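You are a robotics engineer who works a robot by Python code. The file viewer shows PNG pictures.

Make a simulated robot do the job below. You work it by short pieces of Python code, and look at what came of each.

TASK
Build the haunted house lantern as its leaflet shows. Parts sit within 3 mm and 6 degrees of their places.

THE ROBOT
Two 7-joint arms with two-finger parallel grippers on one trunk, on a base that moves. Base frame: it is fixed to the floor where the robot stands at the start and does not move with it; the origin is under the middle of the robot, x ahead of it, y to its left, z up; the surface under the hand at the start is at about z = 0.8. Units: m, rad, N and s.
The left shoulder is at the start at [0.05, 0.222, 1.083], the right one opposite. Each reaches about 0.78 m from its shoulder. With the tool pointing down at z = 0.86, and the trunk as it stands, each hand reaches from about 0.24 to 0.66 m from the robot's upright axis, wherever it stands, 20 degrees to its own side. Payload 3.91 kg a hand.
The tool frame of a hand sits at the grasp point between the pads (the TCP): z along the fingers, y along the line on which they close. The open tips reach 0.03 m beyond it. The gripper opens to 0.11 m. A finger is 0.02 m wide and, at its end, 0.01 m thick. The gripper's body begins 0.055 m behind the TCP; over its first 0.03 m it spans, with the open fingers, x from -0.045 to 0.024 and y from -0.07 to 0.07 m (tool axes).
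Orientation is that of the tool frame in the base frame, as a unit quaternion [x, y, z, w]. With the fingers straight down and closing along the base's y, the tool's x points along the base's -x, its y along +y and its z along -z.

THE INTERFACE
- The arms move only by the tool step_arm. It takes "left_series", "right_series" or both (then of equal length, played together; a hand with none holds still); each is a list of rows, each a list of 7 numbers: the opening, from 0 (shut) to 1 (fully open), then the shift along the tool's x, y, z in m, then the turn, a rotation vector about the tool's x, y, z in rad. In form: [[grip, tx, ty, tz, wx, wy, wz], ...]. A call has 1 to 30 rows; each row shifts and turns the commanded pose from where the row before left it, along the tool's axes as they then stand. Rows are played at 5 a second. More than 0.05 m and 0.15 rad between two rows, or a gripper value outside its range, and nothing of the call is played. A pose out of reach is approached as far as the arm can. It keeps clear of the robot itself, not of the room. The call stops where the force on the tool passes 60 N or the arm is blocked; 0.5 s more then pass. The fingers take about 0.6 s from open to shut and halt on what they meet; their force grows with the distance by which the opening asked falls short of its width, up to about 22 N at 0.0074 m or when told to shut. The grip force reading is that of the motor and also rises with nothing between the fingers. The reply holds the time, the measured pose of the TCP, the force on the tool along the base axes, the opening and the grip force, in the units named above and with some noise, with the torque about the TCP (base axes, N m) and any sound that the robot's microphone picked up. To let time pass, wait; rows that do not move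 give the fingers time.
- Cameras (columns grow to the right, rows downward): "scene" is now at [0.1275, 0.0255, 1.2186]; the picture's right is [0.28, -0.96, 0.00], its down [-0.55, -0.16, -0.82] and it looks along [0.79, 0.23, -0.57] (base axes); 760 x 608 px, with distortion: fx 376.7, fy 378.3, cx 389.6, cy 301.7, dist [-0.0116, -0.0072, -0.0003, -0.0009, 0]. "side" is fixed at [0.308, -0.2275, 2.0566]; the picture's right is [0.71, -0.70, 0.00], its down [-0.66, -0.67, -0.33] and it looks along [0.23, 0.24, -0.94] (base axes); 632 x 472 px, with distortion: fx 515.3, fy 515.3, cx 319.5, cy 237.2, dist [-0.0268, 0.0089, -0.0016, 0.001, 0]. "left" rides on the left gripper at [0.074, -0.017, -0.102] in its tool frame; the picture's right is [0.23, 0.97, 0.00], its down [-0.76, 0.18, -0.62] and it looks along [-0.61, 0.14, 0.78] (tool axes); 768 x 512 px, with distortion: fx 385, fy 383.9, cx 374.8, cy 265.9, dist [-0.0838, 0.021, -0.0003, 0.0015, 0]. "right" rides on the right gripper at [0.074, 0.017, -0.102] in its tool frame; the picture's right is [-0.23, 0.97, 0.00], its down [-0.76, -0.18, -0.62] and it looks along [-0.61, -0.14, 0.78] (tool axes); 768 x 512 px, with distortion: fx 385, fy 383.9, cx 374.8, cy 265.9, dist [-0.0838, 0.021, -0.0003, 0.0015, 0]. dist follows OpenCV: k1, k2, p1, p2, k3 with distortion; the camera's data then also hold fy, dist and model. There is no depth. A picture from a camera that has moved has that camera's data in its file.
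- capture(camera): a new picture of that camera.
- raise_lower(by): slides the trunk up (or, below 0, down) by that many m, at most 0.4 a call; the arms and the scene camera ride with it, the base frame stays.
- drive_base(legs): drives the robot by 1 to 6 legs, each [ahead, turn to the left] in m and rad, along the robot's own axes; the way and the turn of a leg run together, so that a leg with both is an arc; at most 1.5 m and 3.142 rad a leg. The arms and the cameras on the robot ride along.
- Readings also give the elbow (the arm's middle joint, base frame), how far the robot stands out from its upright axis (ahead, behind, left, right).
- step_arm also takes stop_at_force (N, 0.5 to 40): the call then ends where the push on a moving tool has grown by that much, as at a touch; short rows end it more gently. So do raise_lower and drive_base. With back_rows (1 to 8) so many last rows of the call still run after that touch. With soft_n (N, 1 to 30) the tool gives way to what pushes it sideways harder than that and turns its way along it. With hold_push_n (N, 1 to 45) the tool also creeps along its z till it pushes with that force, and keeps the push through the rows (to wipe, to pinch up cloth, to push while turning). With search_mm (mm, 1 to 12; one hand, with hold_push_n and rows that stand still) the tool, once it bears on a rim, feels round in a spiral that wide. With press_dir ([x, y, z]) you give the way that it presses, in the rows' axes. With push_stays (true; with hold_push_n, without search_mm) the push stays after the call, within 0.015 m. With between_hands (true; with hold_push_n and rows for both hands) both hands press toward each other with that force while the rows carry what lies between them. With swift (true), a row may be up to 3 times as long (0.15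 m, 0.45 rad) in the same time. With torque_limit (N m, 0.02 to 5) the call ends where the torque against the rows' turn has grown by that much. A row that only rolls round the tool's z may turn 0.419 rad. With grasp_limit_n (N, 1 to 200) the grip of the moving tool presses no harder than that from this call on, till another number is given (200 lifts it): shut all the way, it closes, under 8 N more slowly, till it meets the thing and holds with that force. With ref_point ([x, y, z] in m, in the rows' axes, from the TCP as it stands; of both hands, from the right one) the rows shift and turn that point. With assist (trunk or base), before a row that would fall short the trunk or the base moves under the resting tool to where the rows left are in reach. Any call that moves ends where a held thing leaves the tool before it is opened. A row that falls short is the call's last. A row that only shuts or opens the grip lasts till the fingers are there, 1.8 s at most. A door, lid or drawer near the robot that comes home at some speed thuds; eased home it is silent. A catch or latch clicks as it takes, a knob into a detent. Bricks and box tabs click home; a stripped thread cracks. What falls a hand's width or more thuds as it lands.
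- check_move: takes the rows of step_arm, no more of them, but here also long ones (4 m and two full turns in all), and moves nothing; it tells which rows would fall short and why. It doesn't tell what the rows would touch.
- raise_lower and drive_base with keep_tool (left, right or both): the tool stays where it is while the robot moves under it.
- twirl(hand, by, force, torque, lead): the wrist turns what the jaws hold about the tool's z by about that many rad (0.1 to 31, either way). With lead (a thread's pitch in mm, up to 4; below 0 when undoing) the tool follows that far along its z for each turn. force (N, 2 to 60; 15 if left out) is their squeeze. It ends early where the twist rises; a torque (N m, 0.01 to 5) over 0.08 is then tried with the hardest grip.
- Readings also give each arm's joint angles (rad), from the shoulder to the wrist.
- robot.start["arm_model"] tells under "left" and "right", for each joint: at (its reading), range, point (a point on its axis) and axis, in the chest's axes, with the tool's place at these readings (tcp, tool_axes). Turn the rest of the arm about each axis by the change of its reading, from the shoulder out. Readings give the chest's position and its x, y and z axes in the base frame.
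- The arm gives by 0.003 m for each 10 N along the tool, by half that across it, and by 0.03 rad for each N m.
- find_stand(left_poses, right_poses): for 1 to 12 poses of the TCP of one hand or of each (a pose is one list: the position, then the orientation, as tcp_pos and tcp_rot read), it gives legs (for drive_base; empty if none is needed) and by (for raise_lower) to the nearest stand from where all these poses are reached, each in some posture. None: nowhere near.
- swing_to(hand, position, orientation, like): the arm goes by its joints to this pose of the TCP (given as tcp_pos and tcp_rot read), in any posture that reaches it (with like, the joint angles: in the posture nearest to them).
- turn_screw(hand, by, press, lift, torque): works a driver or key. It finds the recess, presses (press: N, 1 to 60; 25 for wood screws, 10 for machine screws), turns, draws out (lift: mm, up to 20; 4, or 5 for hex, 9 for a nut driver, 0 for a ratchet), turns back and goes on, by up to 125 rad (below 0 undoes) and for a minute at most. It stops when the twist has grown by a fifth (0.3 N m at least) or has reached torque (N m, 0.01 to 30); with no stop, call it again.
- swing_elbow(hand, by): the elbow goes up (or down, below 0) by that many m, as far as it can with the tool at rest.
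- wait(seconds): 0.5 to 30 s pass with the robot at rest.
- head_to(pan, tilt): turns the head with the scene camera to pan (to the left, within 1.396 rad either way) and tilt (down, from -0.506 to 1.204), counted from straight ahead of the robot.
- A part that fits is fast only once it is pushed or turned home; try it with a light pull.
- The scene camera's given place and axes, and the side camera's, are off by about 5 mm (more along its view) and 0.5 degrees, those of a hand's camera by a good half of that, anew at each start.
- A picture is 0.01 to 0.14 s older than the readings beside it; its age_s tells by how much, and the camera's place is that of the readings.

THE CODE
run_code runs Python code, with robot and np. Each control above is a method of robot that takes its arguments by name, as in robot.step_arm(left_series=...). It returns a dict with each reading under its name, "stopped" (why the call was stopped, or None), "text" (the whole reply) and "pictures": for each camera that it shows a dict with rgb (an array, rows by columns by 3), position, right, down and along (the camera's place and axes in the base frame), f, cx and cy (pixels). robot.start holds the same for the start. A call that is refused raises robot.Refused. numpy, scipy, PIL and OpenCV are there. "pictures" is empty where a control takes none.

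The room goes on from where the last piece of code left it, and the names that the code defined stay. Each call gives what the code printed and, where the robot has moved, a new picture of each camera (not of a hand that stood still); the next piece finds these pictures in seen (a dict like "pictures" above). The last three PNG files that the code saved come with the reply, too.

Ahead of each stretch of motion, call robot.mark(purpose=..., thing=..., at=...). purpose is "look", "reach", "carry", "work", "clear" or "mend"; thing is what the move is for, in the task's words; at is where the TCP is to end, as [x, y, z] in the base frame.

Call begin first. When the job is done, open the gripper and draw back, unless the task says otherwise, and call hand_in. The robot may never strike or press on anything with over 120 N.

Request:
begin()

```text
The code runs in /workdir/runs/start0.
t: 0.0
left_tcp_pos: [0.4086, 0.3485, 1.1372]
left_tcp_rot: [0.0, 1.0, 0.0, 0.0]
left_ft_force: [-0.1, -0.5, -0.1]
left_ft_torque: [0.02, -0.01, 0.01]
left_gripper_width: 0.11
left_grip_force: 0.0
left_joint angles: [-0.328, 2.349, 0.545, 1.517, 2.297, -1.681, 0.332]
left_elbow: [0.1328, 0.4279, 1.2823]
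right_tcp_pos: [0.4021, -0.0422, 1.0209]
right_tcp_rot: [0.0, 1.0, 0.0, -0.001]
right_ft_force: [-0.8, -1.1, -0.1]
right_ft_torque: [-0.03, 0.02, 0.01]
right_gripper_width: 0.11
right_grip_force: 0.1
right_joint angles: [1.906, 0.386, -1.553, 1.705, -1.243, 1.669, -1.803]
right_elbow: [0.3166, -0.3165, 1.1796]
trunk travel left (down, up): [-0.325, 0.157]
robot x, y, heading: [-0.0038, -0.0008, -0.001]
stands out: [0.455, 0.293, 0.498, 0.37]
chest position: [0.0005, 0.0004, 1.0828]
chest axes: [[1.0, 0.0, 0.0], [0.0, 1.0, 0.0], [0.0, 0.0, 1.0]]
head pan, tilt: [0.283, 0.607]
at 0 s; pictures: scene, right, left, side
```

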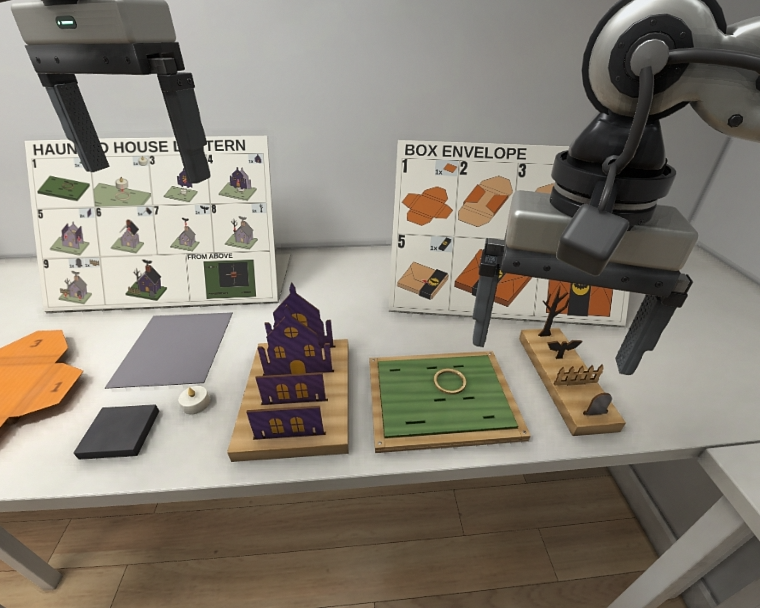

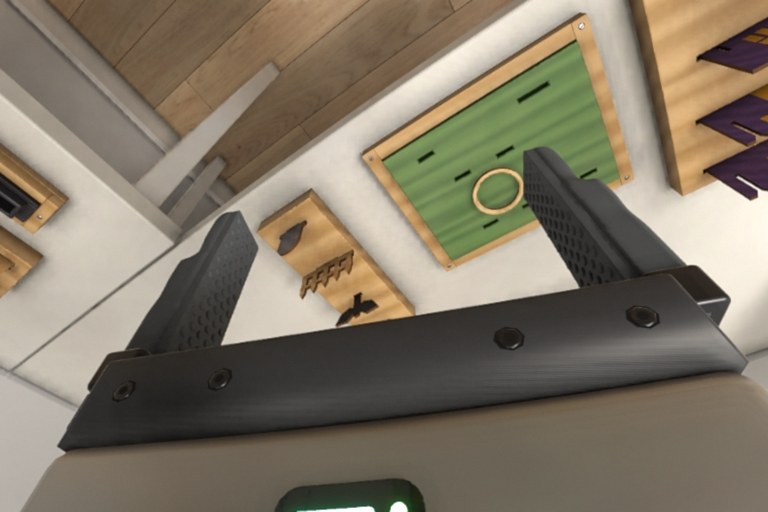

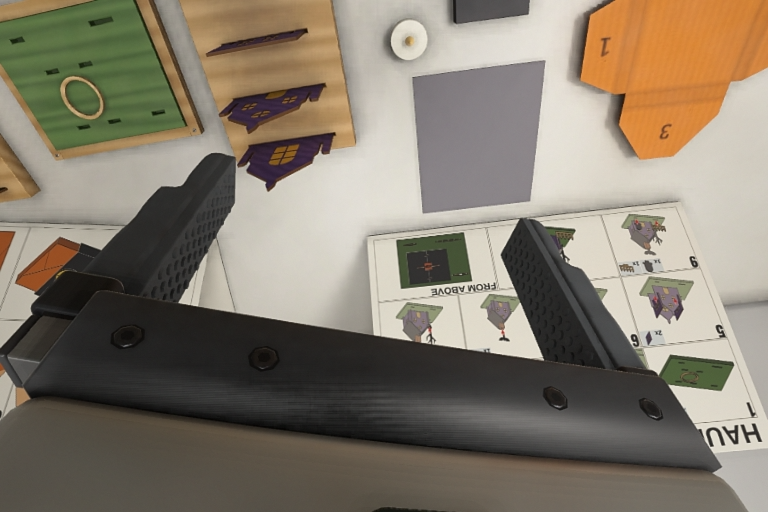

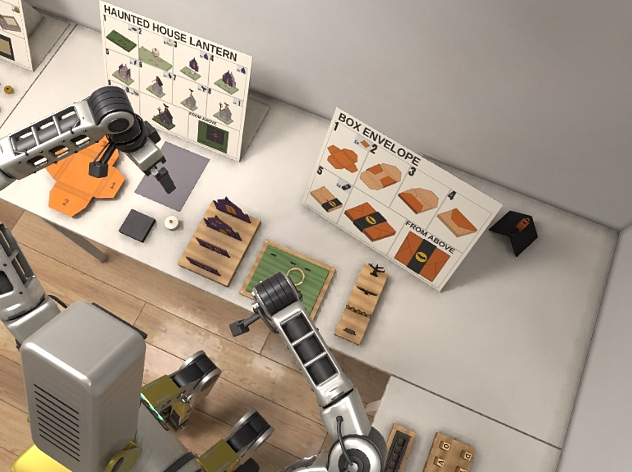

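```python
from PIL import Image
import cv2, json
print(robot.start.keys())
P0 = robot.start['pictures']
for k,v in P0.items():
    print(k, {a:(b if a!='rgb' else b.shape) for a,b in v.items()})
def crop(p, x0,y0,x1,y1, s, name):
    im = Image.fromarray(p['rgb'] if isinstance(p,dict) else p).crop((x0,y0,x1,y1))
    im = im.resize((int((x1-x0)*s), int((y1-y0)*s)), Image.LANCZOS)
    im.save(name)
crop(P0['scene'], 15,125,295,320,5,'a.png')
crop(P0['side'], 90,0,270,170,6,'b.png')
crop(P0['left'], 360,190,768,460,3.5,'c.png')
print(robot.start['arm_model'])
```

```text
dict_keys(['stopped', 'text', 't', 'left_tcp_pos', 'left_tcp_rot', 'left_ft_force', 'left_ft_torque', 'left_gripper_width', 'left_grip_force', 'left_joint angles', 'left_elbow', 'right_tcp_pos', 'right_tcp_rot', 'right_ft_force', 'right_ft_torque', 'right_gripper_width', 'right_grip_force', 'right_joint angles', 'right_elbow', 'trunk travel left (down, up)', 'robot x, y, heading', 'stands out', 'chest position', 'chest axes', 'head pan, tilt', 'pictures', 'arm_model'])
scene {'position': array([0.1275, 0.0255, 1.2186]), 'right': array([ 0.2796, -0.9601,  0.    ]), 'down': array([-0.548 , -0.1596, -0.8211]), 'along': array([ 0.7884,  0.2295, -0.5708]), 'f': 376.7, 'cx': 389.6, 'cy': 301.7, 'fy': 378.3, 'dist': array([-0.0116, -0.0072, -0.0003, -0.0009,  0.    ]), 'model': 'radial', 'age_s': 0.019, 'rgb': (608, 760, 3)}
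right {'position': array([ 0.3274, -0.0248,  1.1223]), 'right': array([ 2.281e-01,  9.737e-01, -4.000e-04]), 'down': array([ 0.7612, -0.1781,  0.6236]), 'along': array([ 0.6071, -0.1425, -0.7818]), 'f': 385.0, 'cx': 374.8, 'cy': 265.9, 'fy': 383.9, 'dist': array([-0.0838,  0.021 , -0.0003,  0.0015,  0.    ]), 'model': 'radial', 'age_s': 0.029, 'rgb': (512, 768, 3)}
left {'position': array([0.3373, 0.3311, 1.2396]), 'right': array([-2.264e-01,  9.741e-01, -9.000e-04]), 'down': array([0.7619, 0.1776, 0.6229]), 'along': array([ 0.607 ,  0.1403, -0.7823]), 'f': 385.0, 'cx': 374.8, 'cy': 265.9, 'fy': 383.9, 'dist': array([-0.0838,  0.021 , -0.0003,  0.0015,  0.    ]), 'model': 'radial', 'age_s': 0.039, 'rgb': (512, 768, 3)}
side {'position': array([ 0.308 , -0.2275,  2.0566]), 'right': array([ 0.7103, -0.7039,  0.    ]), 'down': array([-0.6636, -0.6696, -0.3335]), 'along': array([ 0.2348,  0.2369, -0.9427]), 'f': 515.3, 'cx': 319.5, 'cy': 237.2, 'fy': 515.3, 'dist': array([-0.0268,  0.0089, -0.0016,  0.001 ,  0.    ]), 'model': 'radial', 'age_s': 0.059, 'rgb': (472, 632, 3)}
{'left': {'at': [-0.32742, 2.34852, 0.54454, 1.51582, 2.29598, -1.68145, 0.33214], 'range': [[-1.15192, 2.96706], [-0.40143, 2.56563], [-2.56563, 2.56563], [0.03491, 2.51327], [-2.86234, 2.86234], [-2.00713, 2.00713], [-3.00197, 3.00197]], 'point': [[0.05, 0.1578, 0.0], [0.05, 0.2222, 0.0], [0.0701, 0.2859, 0.0593], [0.1357, 0.427, 0.1992], [0.2258, 0.4118, 0.2226], [0.4098, 0.3484, 0.2443], [0.4098, 0.3484, 0.1893]], 'axis': [[0.0, -1.0, 0.0], [0.9469, 0.0, -0.3216], [-0.2257, -0.7125, -0.6644], [0.2945, 0.6002, -0.7437], [-0.9396, 0.3238, -0.1107], [-0.3258, -0.9454, -0.0001], [-0.0003, 0.0, 1.0]], 'slides': [False, False, False, False, False, False, False], 'tcp': [0.4099, 0.3484, 0.0543], 'tool_axes':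 [[-1.0, -0.0003, -0.0003], [-0.0003, 1.0, 0.0], [0.0003, 0.0, -1.0]]}, 'right': {'at': [1.90642, 0.38485, -1.55404, 1.70571, -1.24198, 1.66819, -1.80205], 'range': [[-1.15192, 2.96706], [-0.40143, 2.56563], [-2.56563, 2.56563], [0.03491, 2.51327], [-2.86234, 2.86234], [-2.00713, 2.00713], [-3.00197, 3.00197]], 'point': [[0.05, -0.1578, 0.0], [0.05, -0.2222, 0.0], [0.1281, -0.2558, 0.0272], [0.3174, -0.3154, 0.0936], [0.3567, -0.2311, 0.109], [0.4014, -0.0414, 0.128], [0.4014, -0.0414, 0.073]], 'axis': [[0.0, -1.0, 0.0], [0.3293, 0.0, -0.9442], [0.8752, -0.3754, 0.3052], [-0.3352, -0.0155, 0.942], [0.2281, 0.9688, 0.0971], [-0.9734, 0.2292, 0.0002], [-0.0002, 0.0, -1.0]], 'slides': [False, False, False, False, False, False, False], 'tcp': [0.4014, -0.0414, -0.062], 'tool_axes': [[-1.0, 0.0, 0.0002], [0.0, 1.0, 0.0], [-0.0002, 0.0, -1.0]]}}
at 0 s; pictures: a.png, b.png, c.png
```

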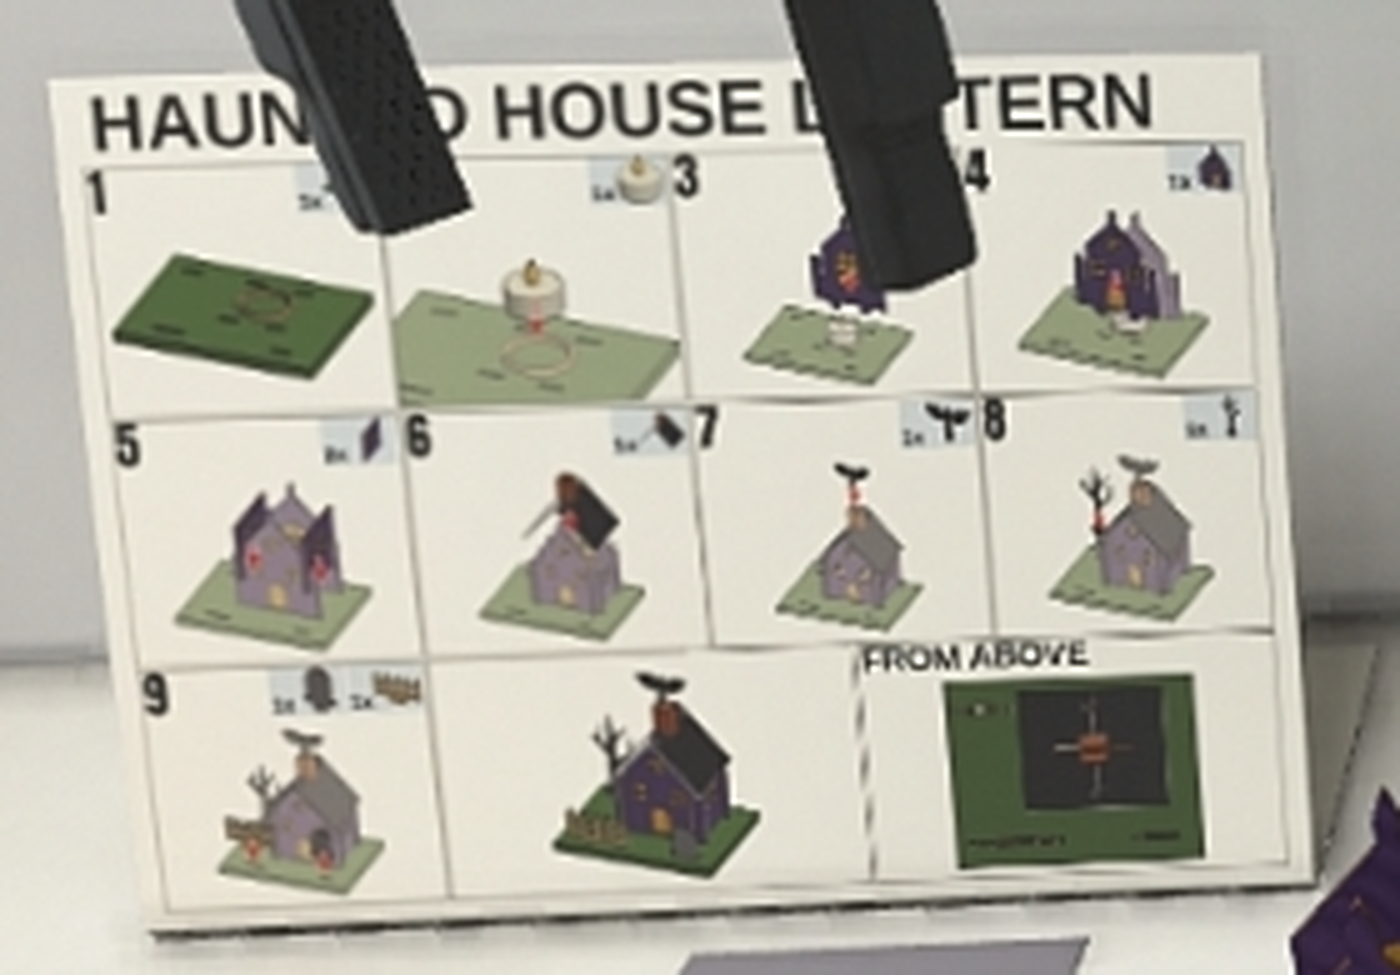

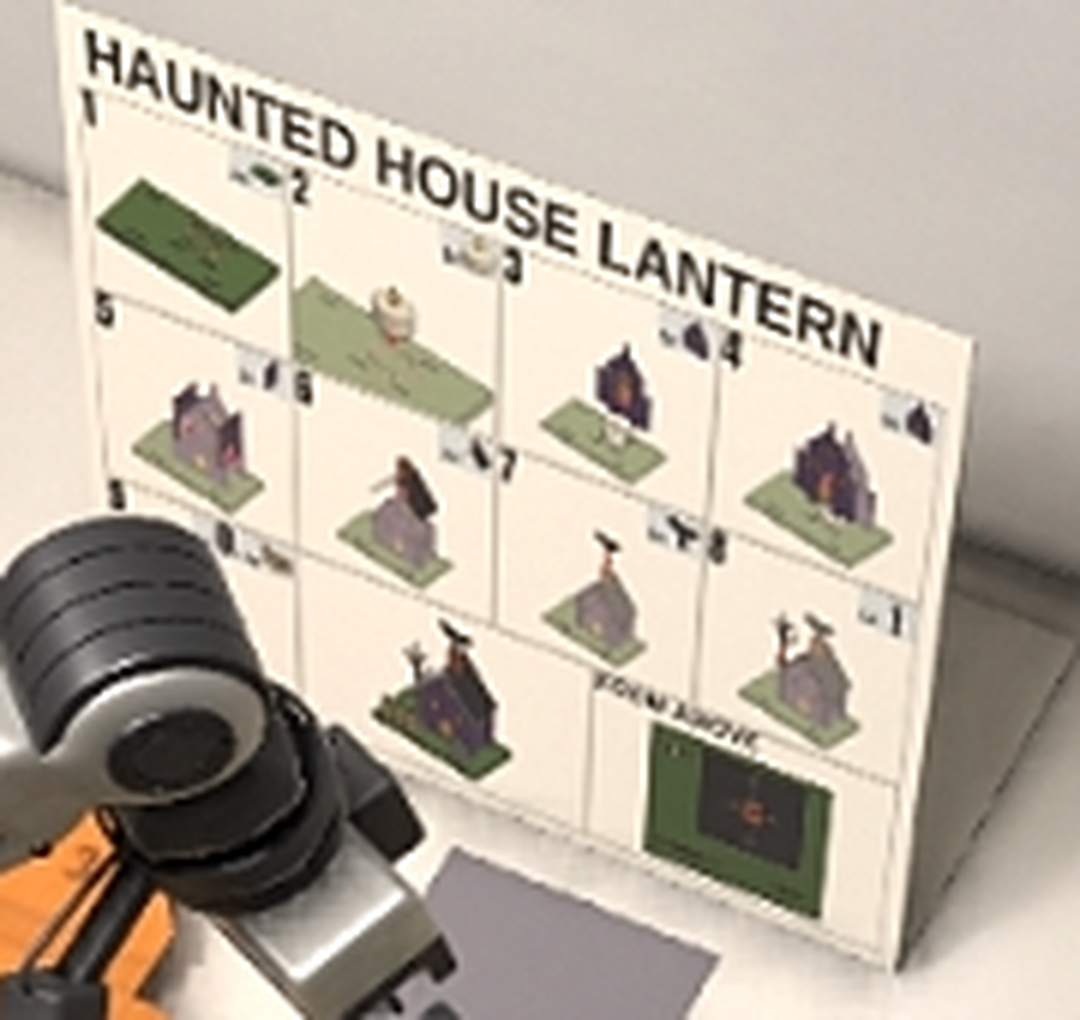

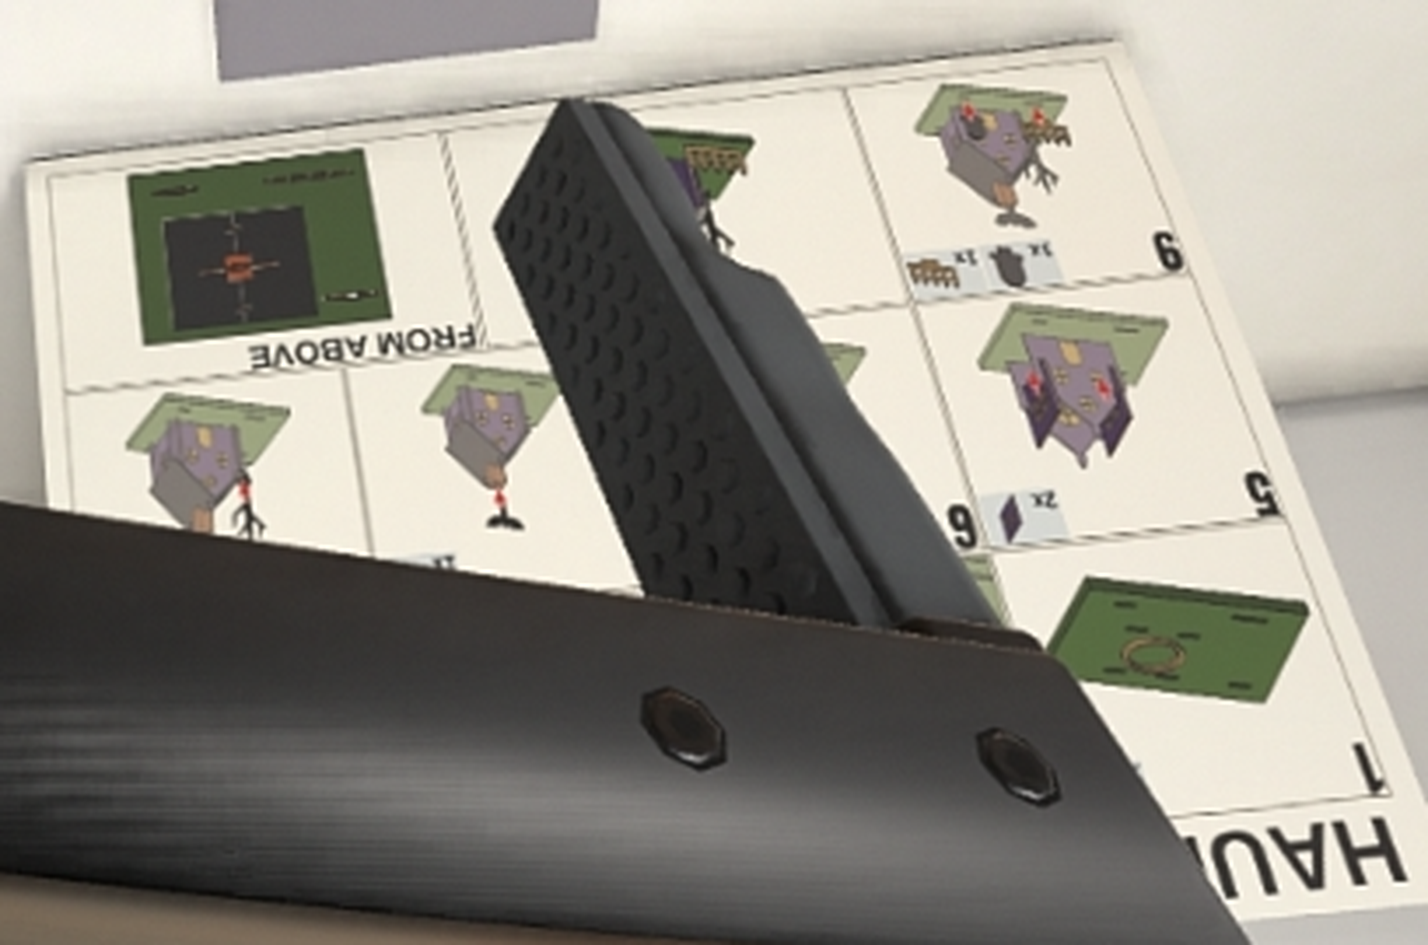

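```python
crop(P0['side'], 460,180,570,280,9,'a.png')
crop(P0['scene'], 210,270,370,470,6,'b.png')
crop(P0['scene'], 360,270,640,470,5,'c.png')
```

```text
at 0 s; pictures: a.png, b.png, c.png
```

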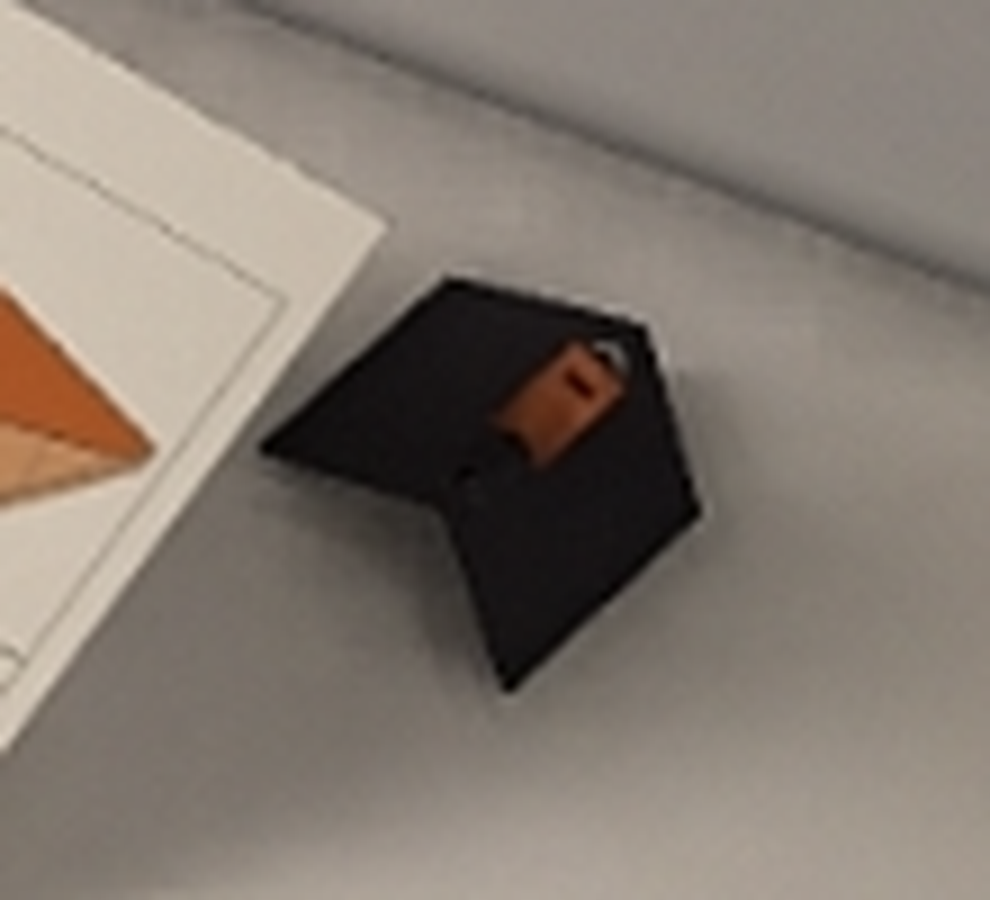

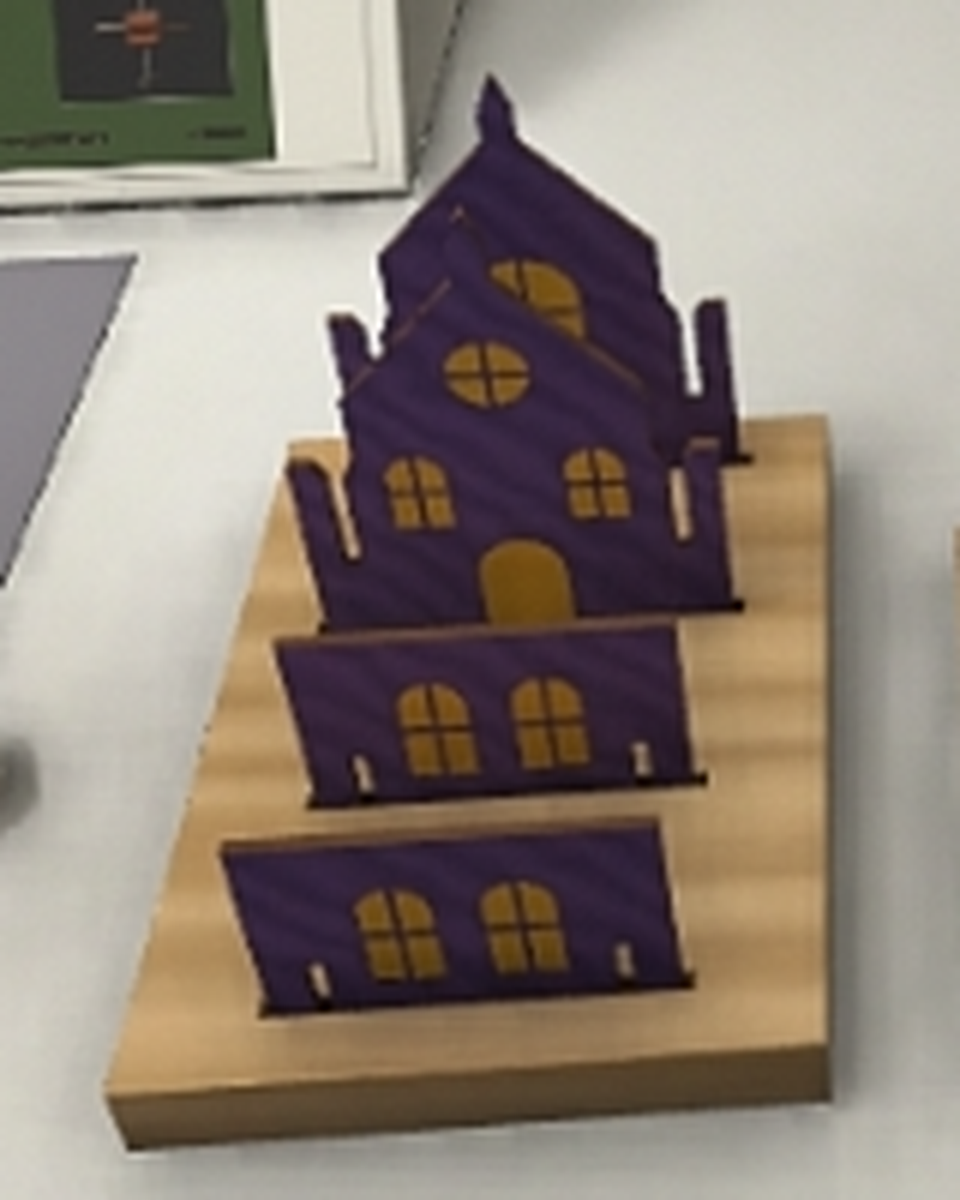

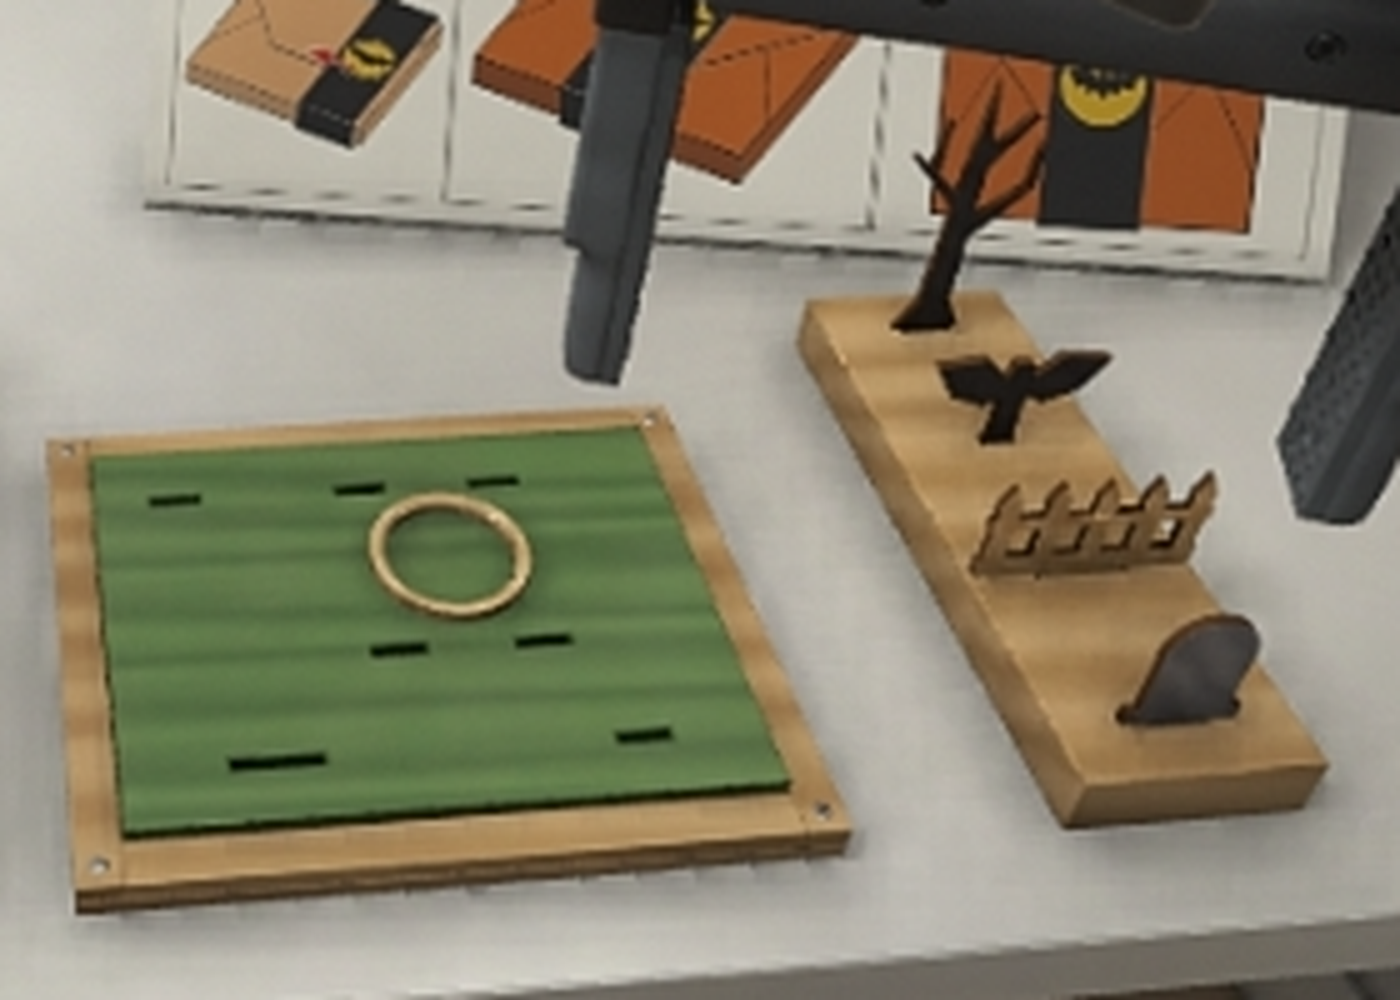

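```python
from scipy.spatial.transform import Rotation as Rot
from scipy.optimize import least_squares
def camR(p): return np.array([p['right'],p['down'],p['along']],float)
def proj(p, X):
    X=np.atleast_2d(np.array(X,float)); c=(X-p['position'])@camR(p).T
    x=c[:,0]/c[:,2]; y=c[:,1]/c[:,2]; k1,k2,p1,p2,k3=p['dist']
    r2=x*x+y*y; d=1+k1*r2+k2*r2**2+k3*r2**3
    xd=x*d+2*p1*x*y+p2*(r2+2*x*x); yd=y*d+p1*(r2+2*y*y)+2*p2*x*y
    return np.c_[p['f']*xd+p['cx'], p['fy']*yd+p['cy']]
def ray(p, uv):
    uv=np.atleast_2d(np.array(uv,float))
    K=np.array([[p['f'],0,p['cx']],[0,p['fy'],p['cy']],[0,0,1]])
    n=cv2.undistortPointsIter(uv.reshape(-1,1,2),K,np.array(p['dist'],float),None,None,(3,100,1e-10)).reshape(-1,2)
    d=np.c_[n,np.ones(len(n))]@camR(p)
    return d/np.linalg.norm(d,axis=1,keepdims=True)
def onz(p,uv,z):
    d=ray(p,uv); t=(z-p['position'][2])/d[:,2]
    return p['position']+d*t[:,None]
def onplane(p,uv,p0,n):
    d=ray(p,uv); n=np.array(n,float); t=((np.array(p0)-p['position'])@n)/(d@n)
    return p['position']+d*t[:,None]
def tri(obs):
    A=np.zeros((3,3));b=np.zeros(3)
    for p,uv in obs:
        d=ray(p,uv)[0]; M=np.eye(3)-np.outer(d,d); A+=M; b+=M@p['position']
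    X=np.linalg.solve(A,b)
    return X,[np.round(proj(p,X)[0]-uv,1) for p,uv in obs]
def avg(cam,n=6):
    ps=[robot.capture(camera=cam)['pictures'][cam] for i in range(n)]
    p=dict(ps[-1]); p['rgb']=np.clip(np.mean([q['rgb'].astype(float) for q in ps],0)+0.5,0,255).astype(np.uint8)
    for k in ['position','right','down','along']: p[k]=np.mean([q[k] for q in ps],0)
    return p
from PIL import ImageDraw
def zoom(p,x0,y0,x1,y1,s,name,pts=None,step=10,gamma=1.0,lines=None):
    # pixel centres at integer coords; ticks labelled in picture coords
    rgb=p['rgb'] if isinstance(p,dict) else p
    if gamma!=1: rgb=(255*(rgb/255.)**gamma).astype(np.uint8)
    im=Image.fromarray(rgb).crop((x0,y0,x1,y1)).resize((int((x1-x0)*s),int((y1-y0)*s)),Image.BICUBIC)
    d=ImageDraw.Draw(im)
    f=lambda u,v:((u-x0+0.5)*s,(v-y0+0.5)*s)
    for u in range((x0//step+1)*step,x1,step):
        a=f(u,0)[0]; d.line([(a,0),(a,8)],fill=(255,0,0)); d.text((a+2,8),str(u),fill=(255,0,0))
    for v in range((y0//step+1)*step,y1,step):
        a=f(0,v)[1]; d.line([(0,a),(8,a)],fill=(255,0,0)); d.text((10,a-5),str(v),fill=(255,0,0))
    if pts is not None:
        for u,v in pts:
            a,b=f(u,v); d.line([(a-5,b),(a+5,b)],fill=(0,255,255)); d.line([(a,b-5),(a,b+5)],fill=(0,255,255))
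    if lines is not None:
        for L in lines:
            d.line([f(u,v) for u,v in L],fill=(0,255,255))
    im.save(name)
import time
t0=time.time()
A0={c:avg(c) for c in ['scene','side','left','right']}
print(time.time()-t0)
for k,v in A0.items(): print(k,v['position'],v['along'])
zoom(A0['right'],340,0,660,290,4.5,'a.png',step=20)
zoom(A0['left'],0,0,260,200,5.5,'b.png',step=20)
zoom(A0['side'],120,170,400,360,5,'c.png',step=20)
```

```text
17.227837800979614
scene [0.1275 0.0255 1.2186] [ 0.7884  0.2295 -0.5708]
side [ 0.308  -0.2275  2.0566] [ 0.2348  0.2369 -0.9427]
left [0.3373 0.3311 1.2396] [ 0.607   0.1403 -0.7823]
right [ 0.3274 -0.0248  1.1223] [ 0.6071 -0.1425 -0.7818]
at 0 s; pictures: a.png, b.png, c.png
```

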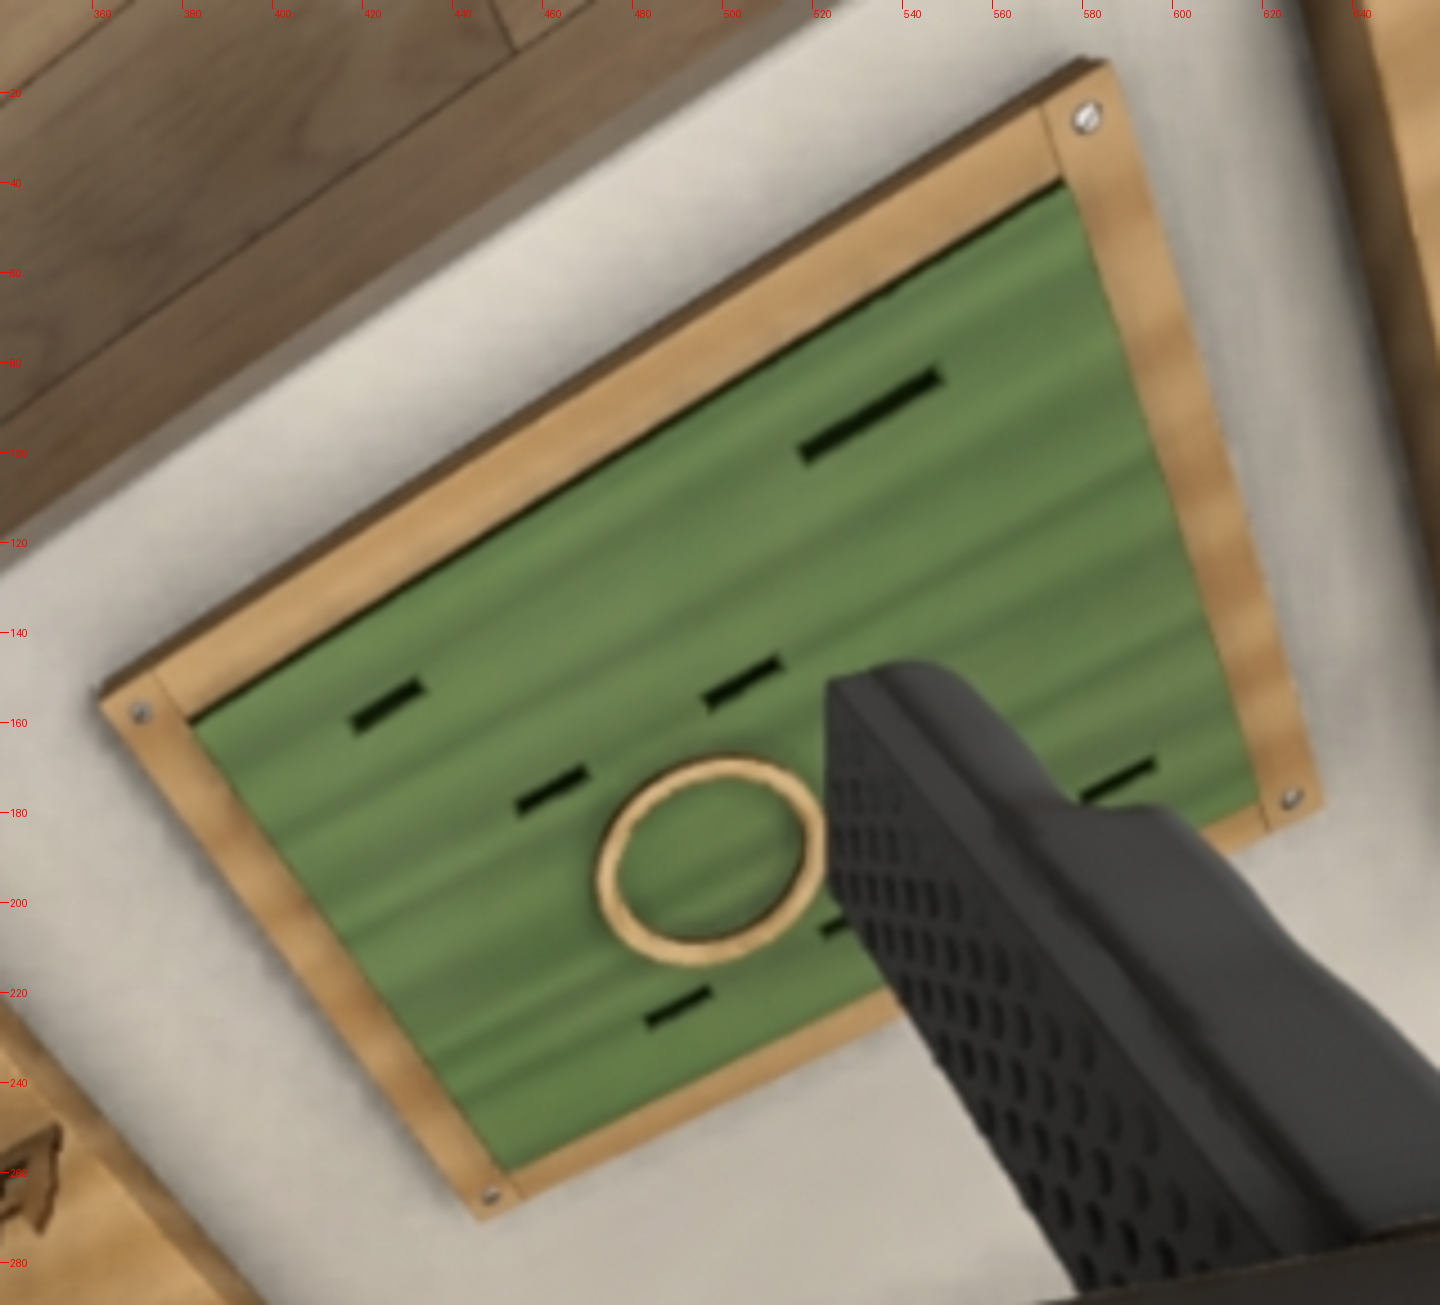

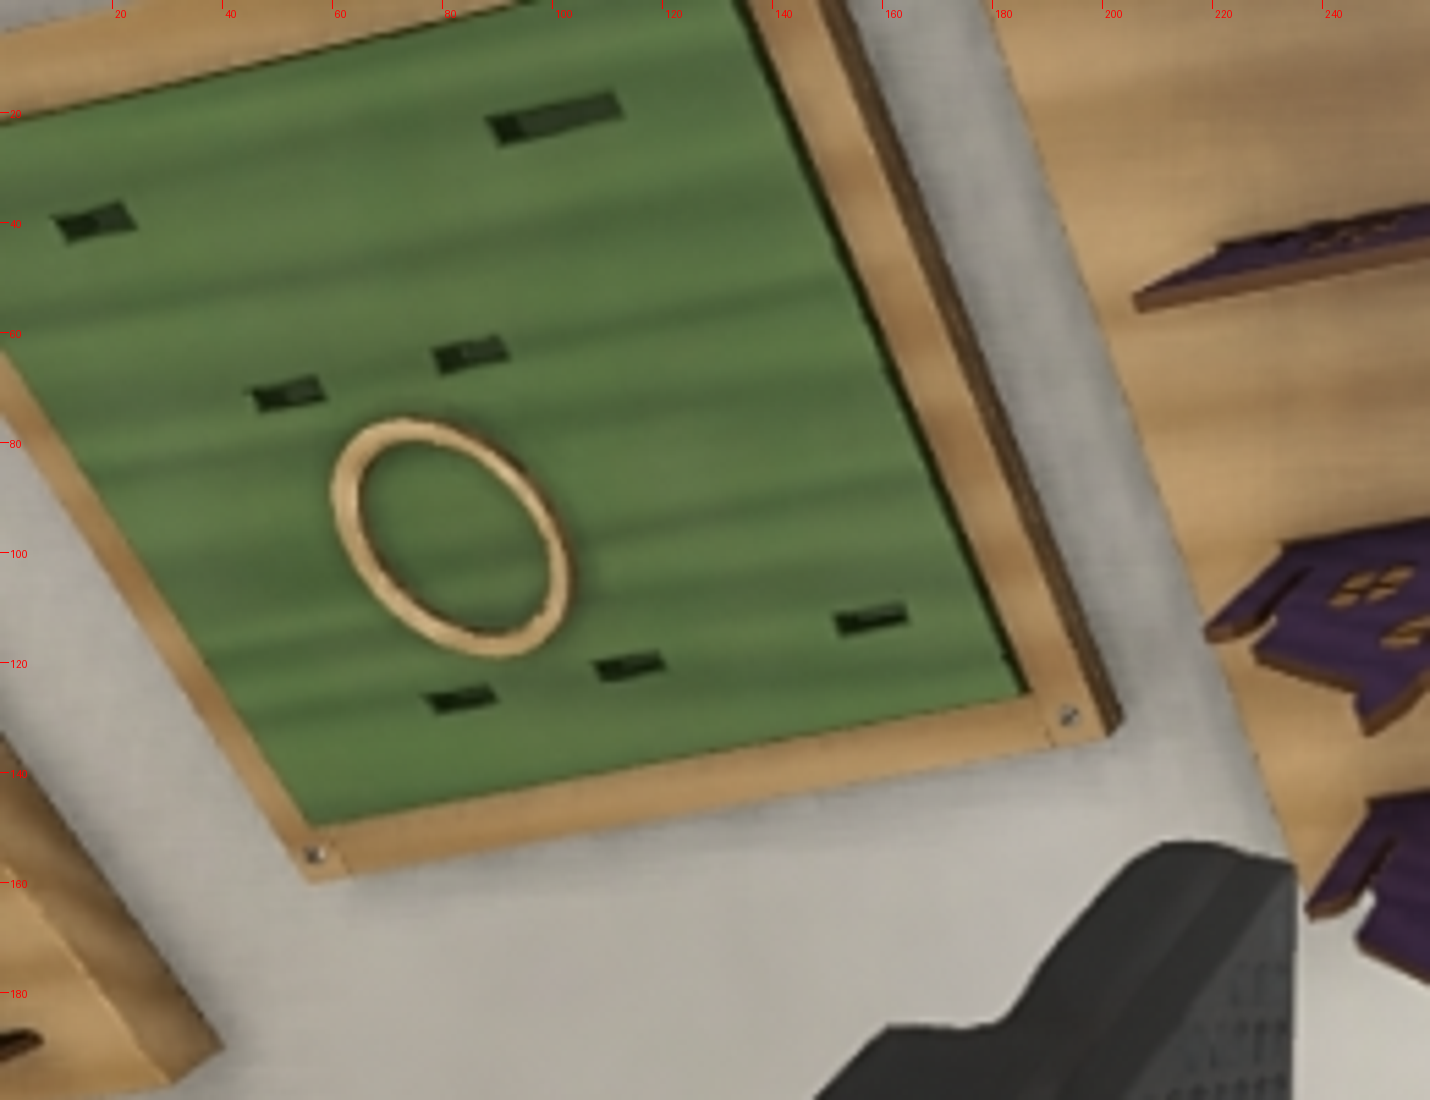

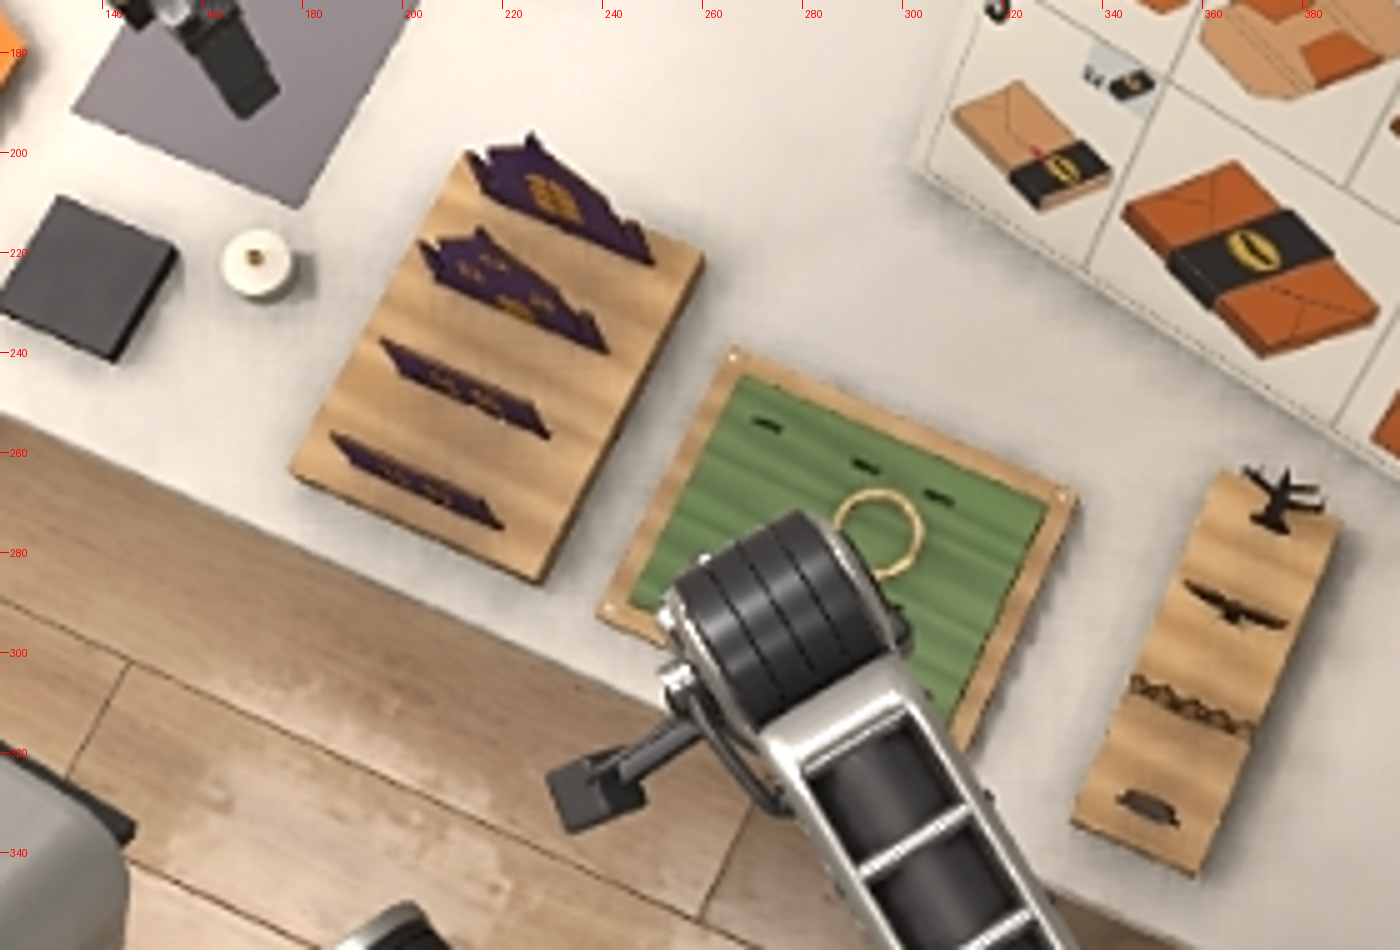

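```python
zoom(A0['scene'],360,340,540,460,8,'a.png',step=10)
zoom(A0['left'],180,0,470,200,5,'b.png',step=20)
zoom(A0['scene'],160,275,360,470,7,'c.png',step=10)
```

```text
at 0 s; pictures: a.png, b.png, c.png
```

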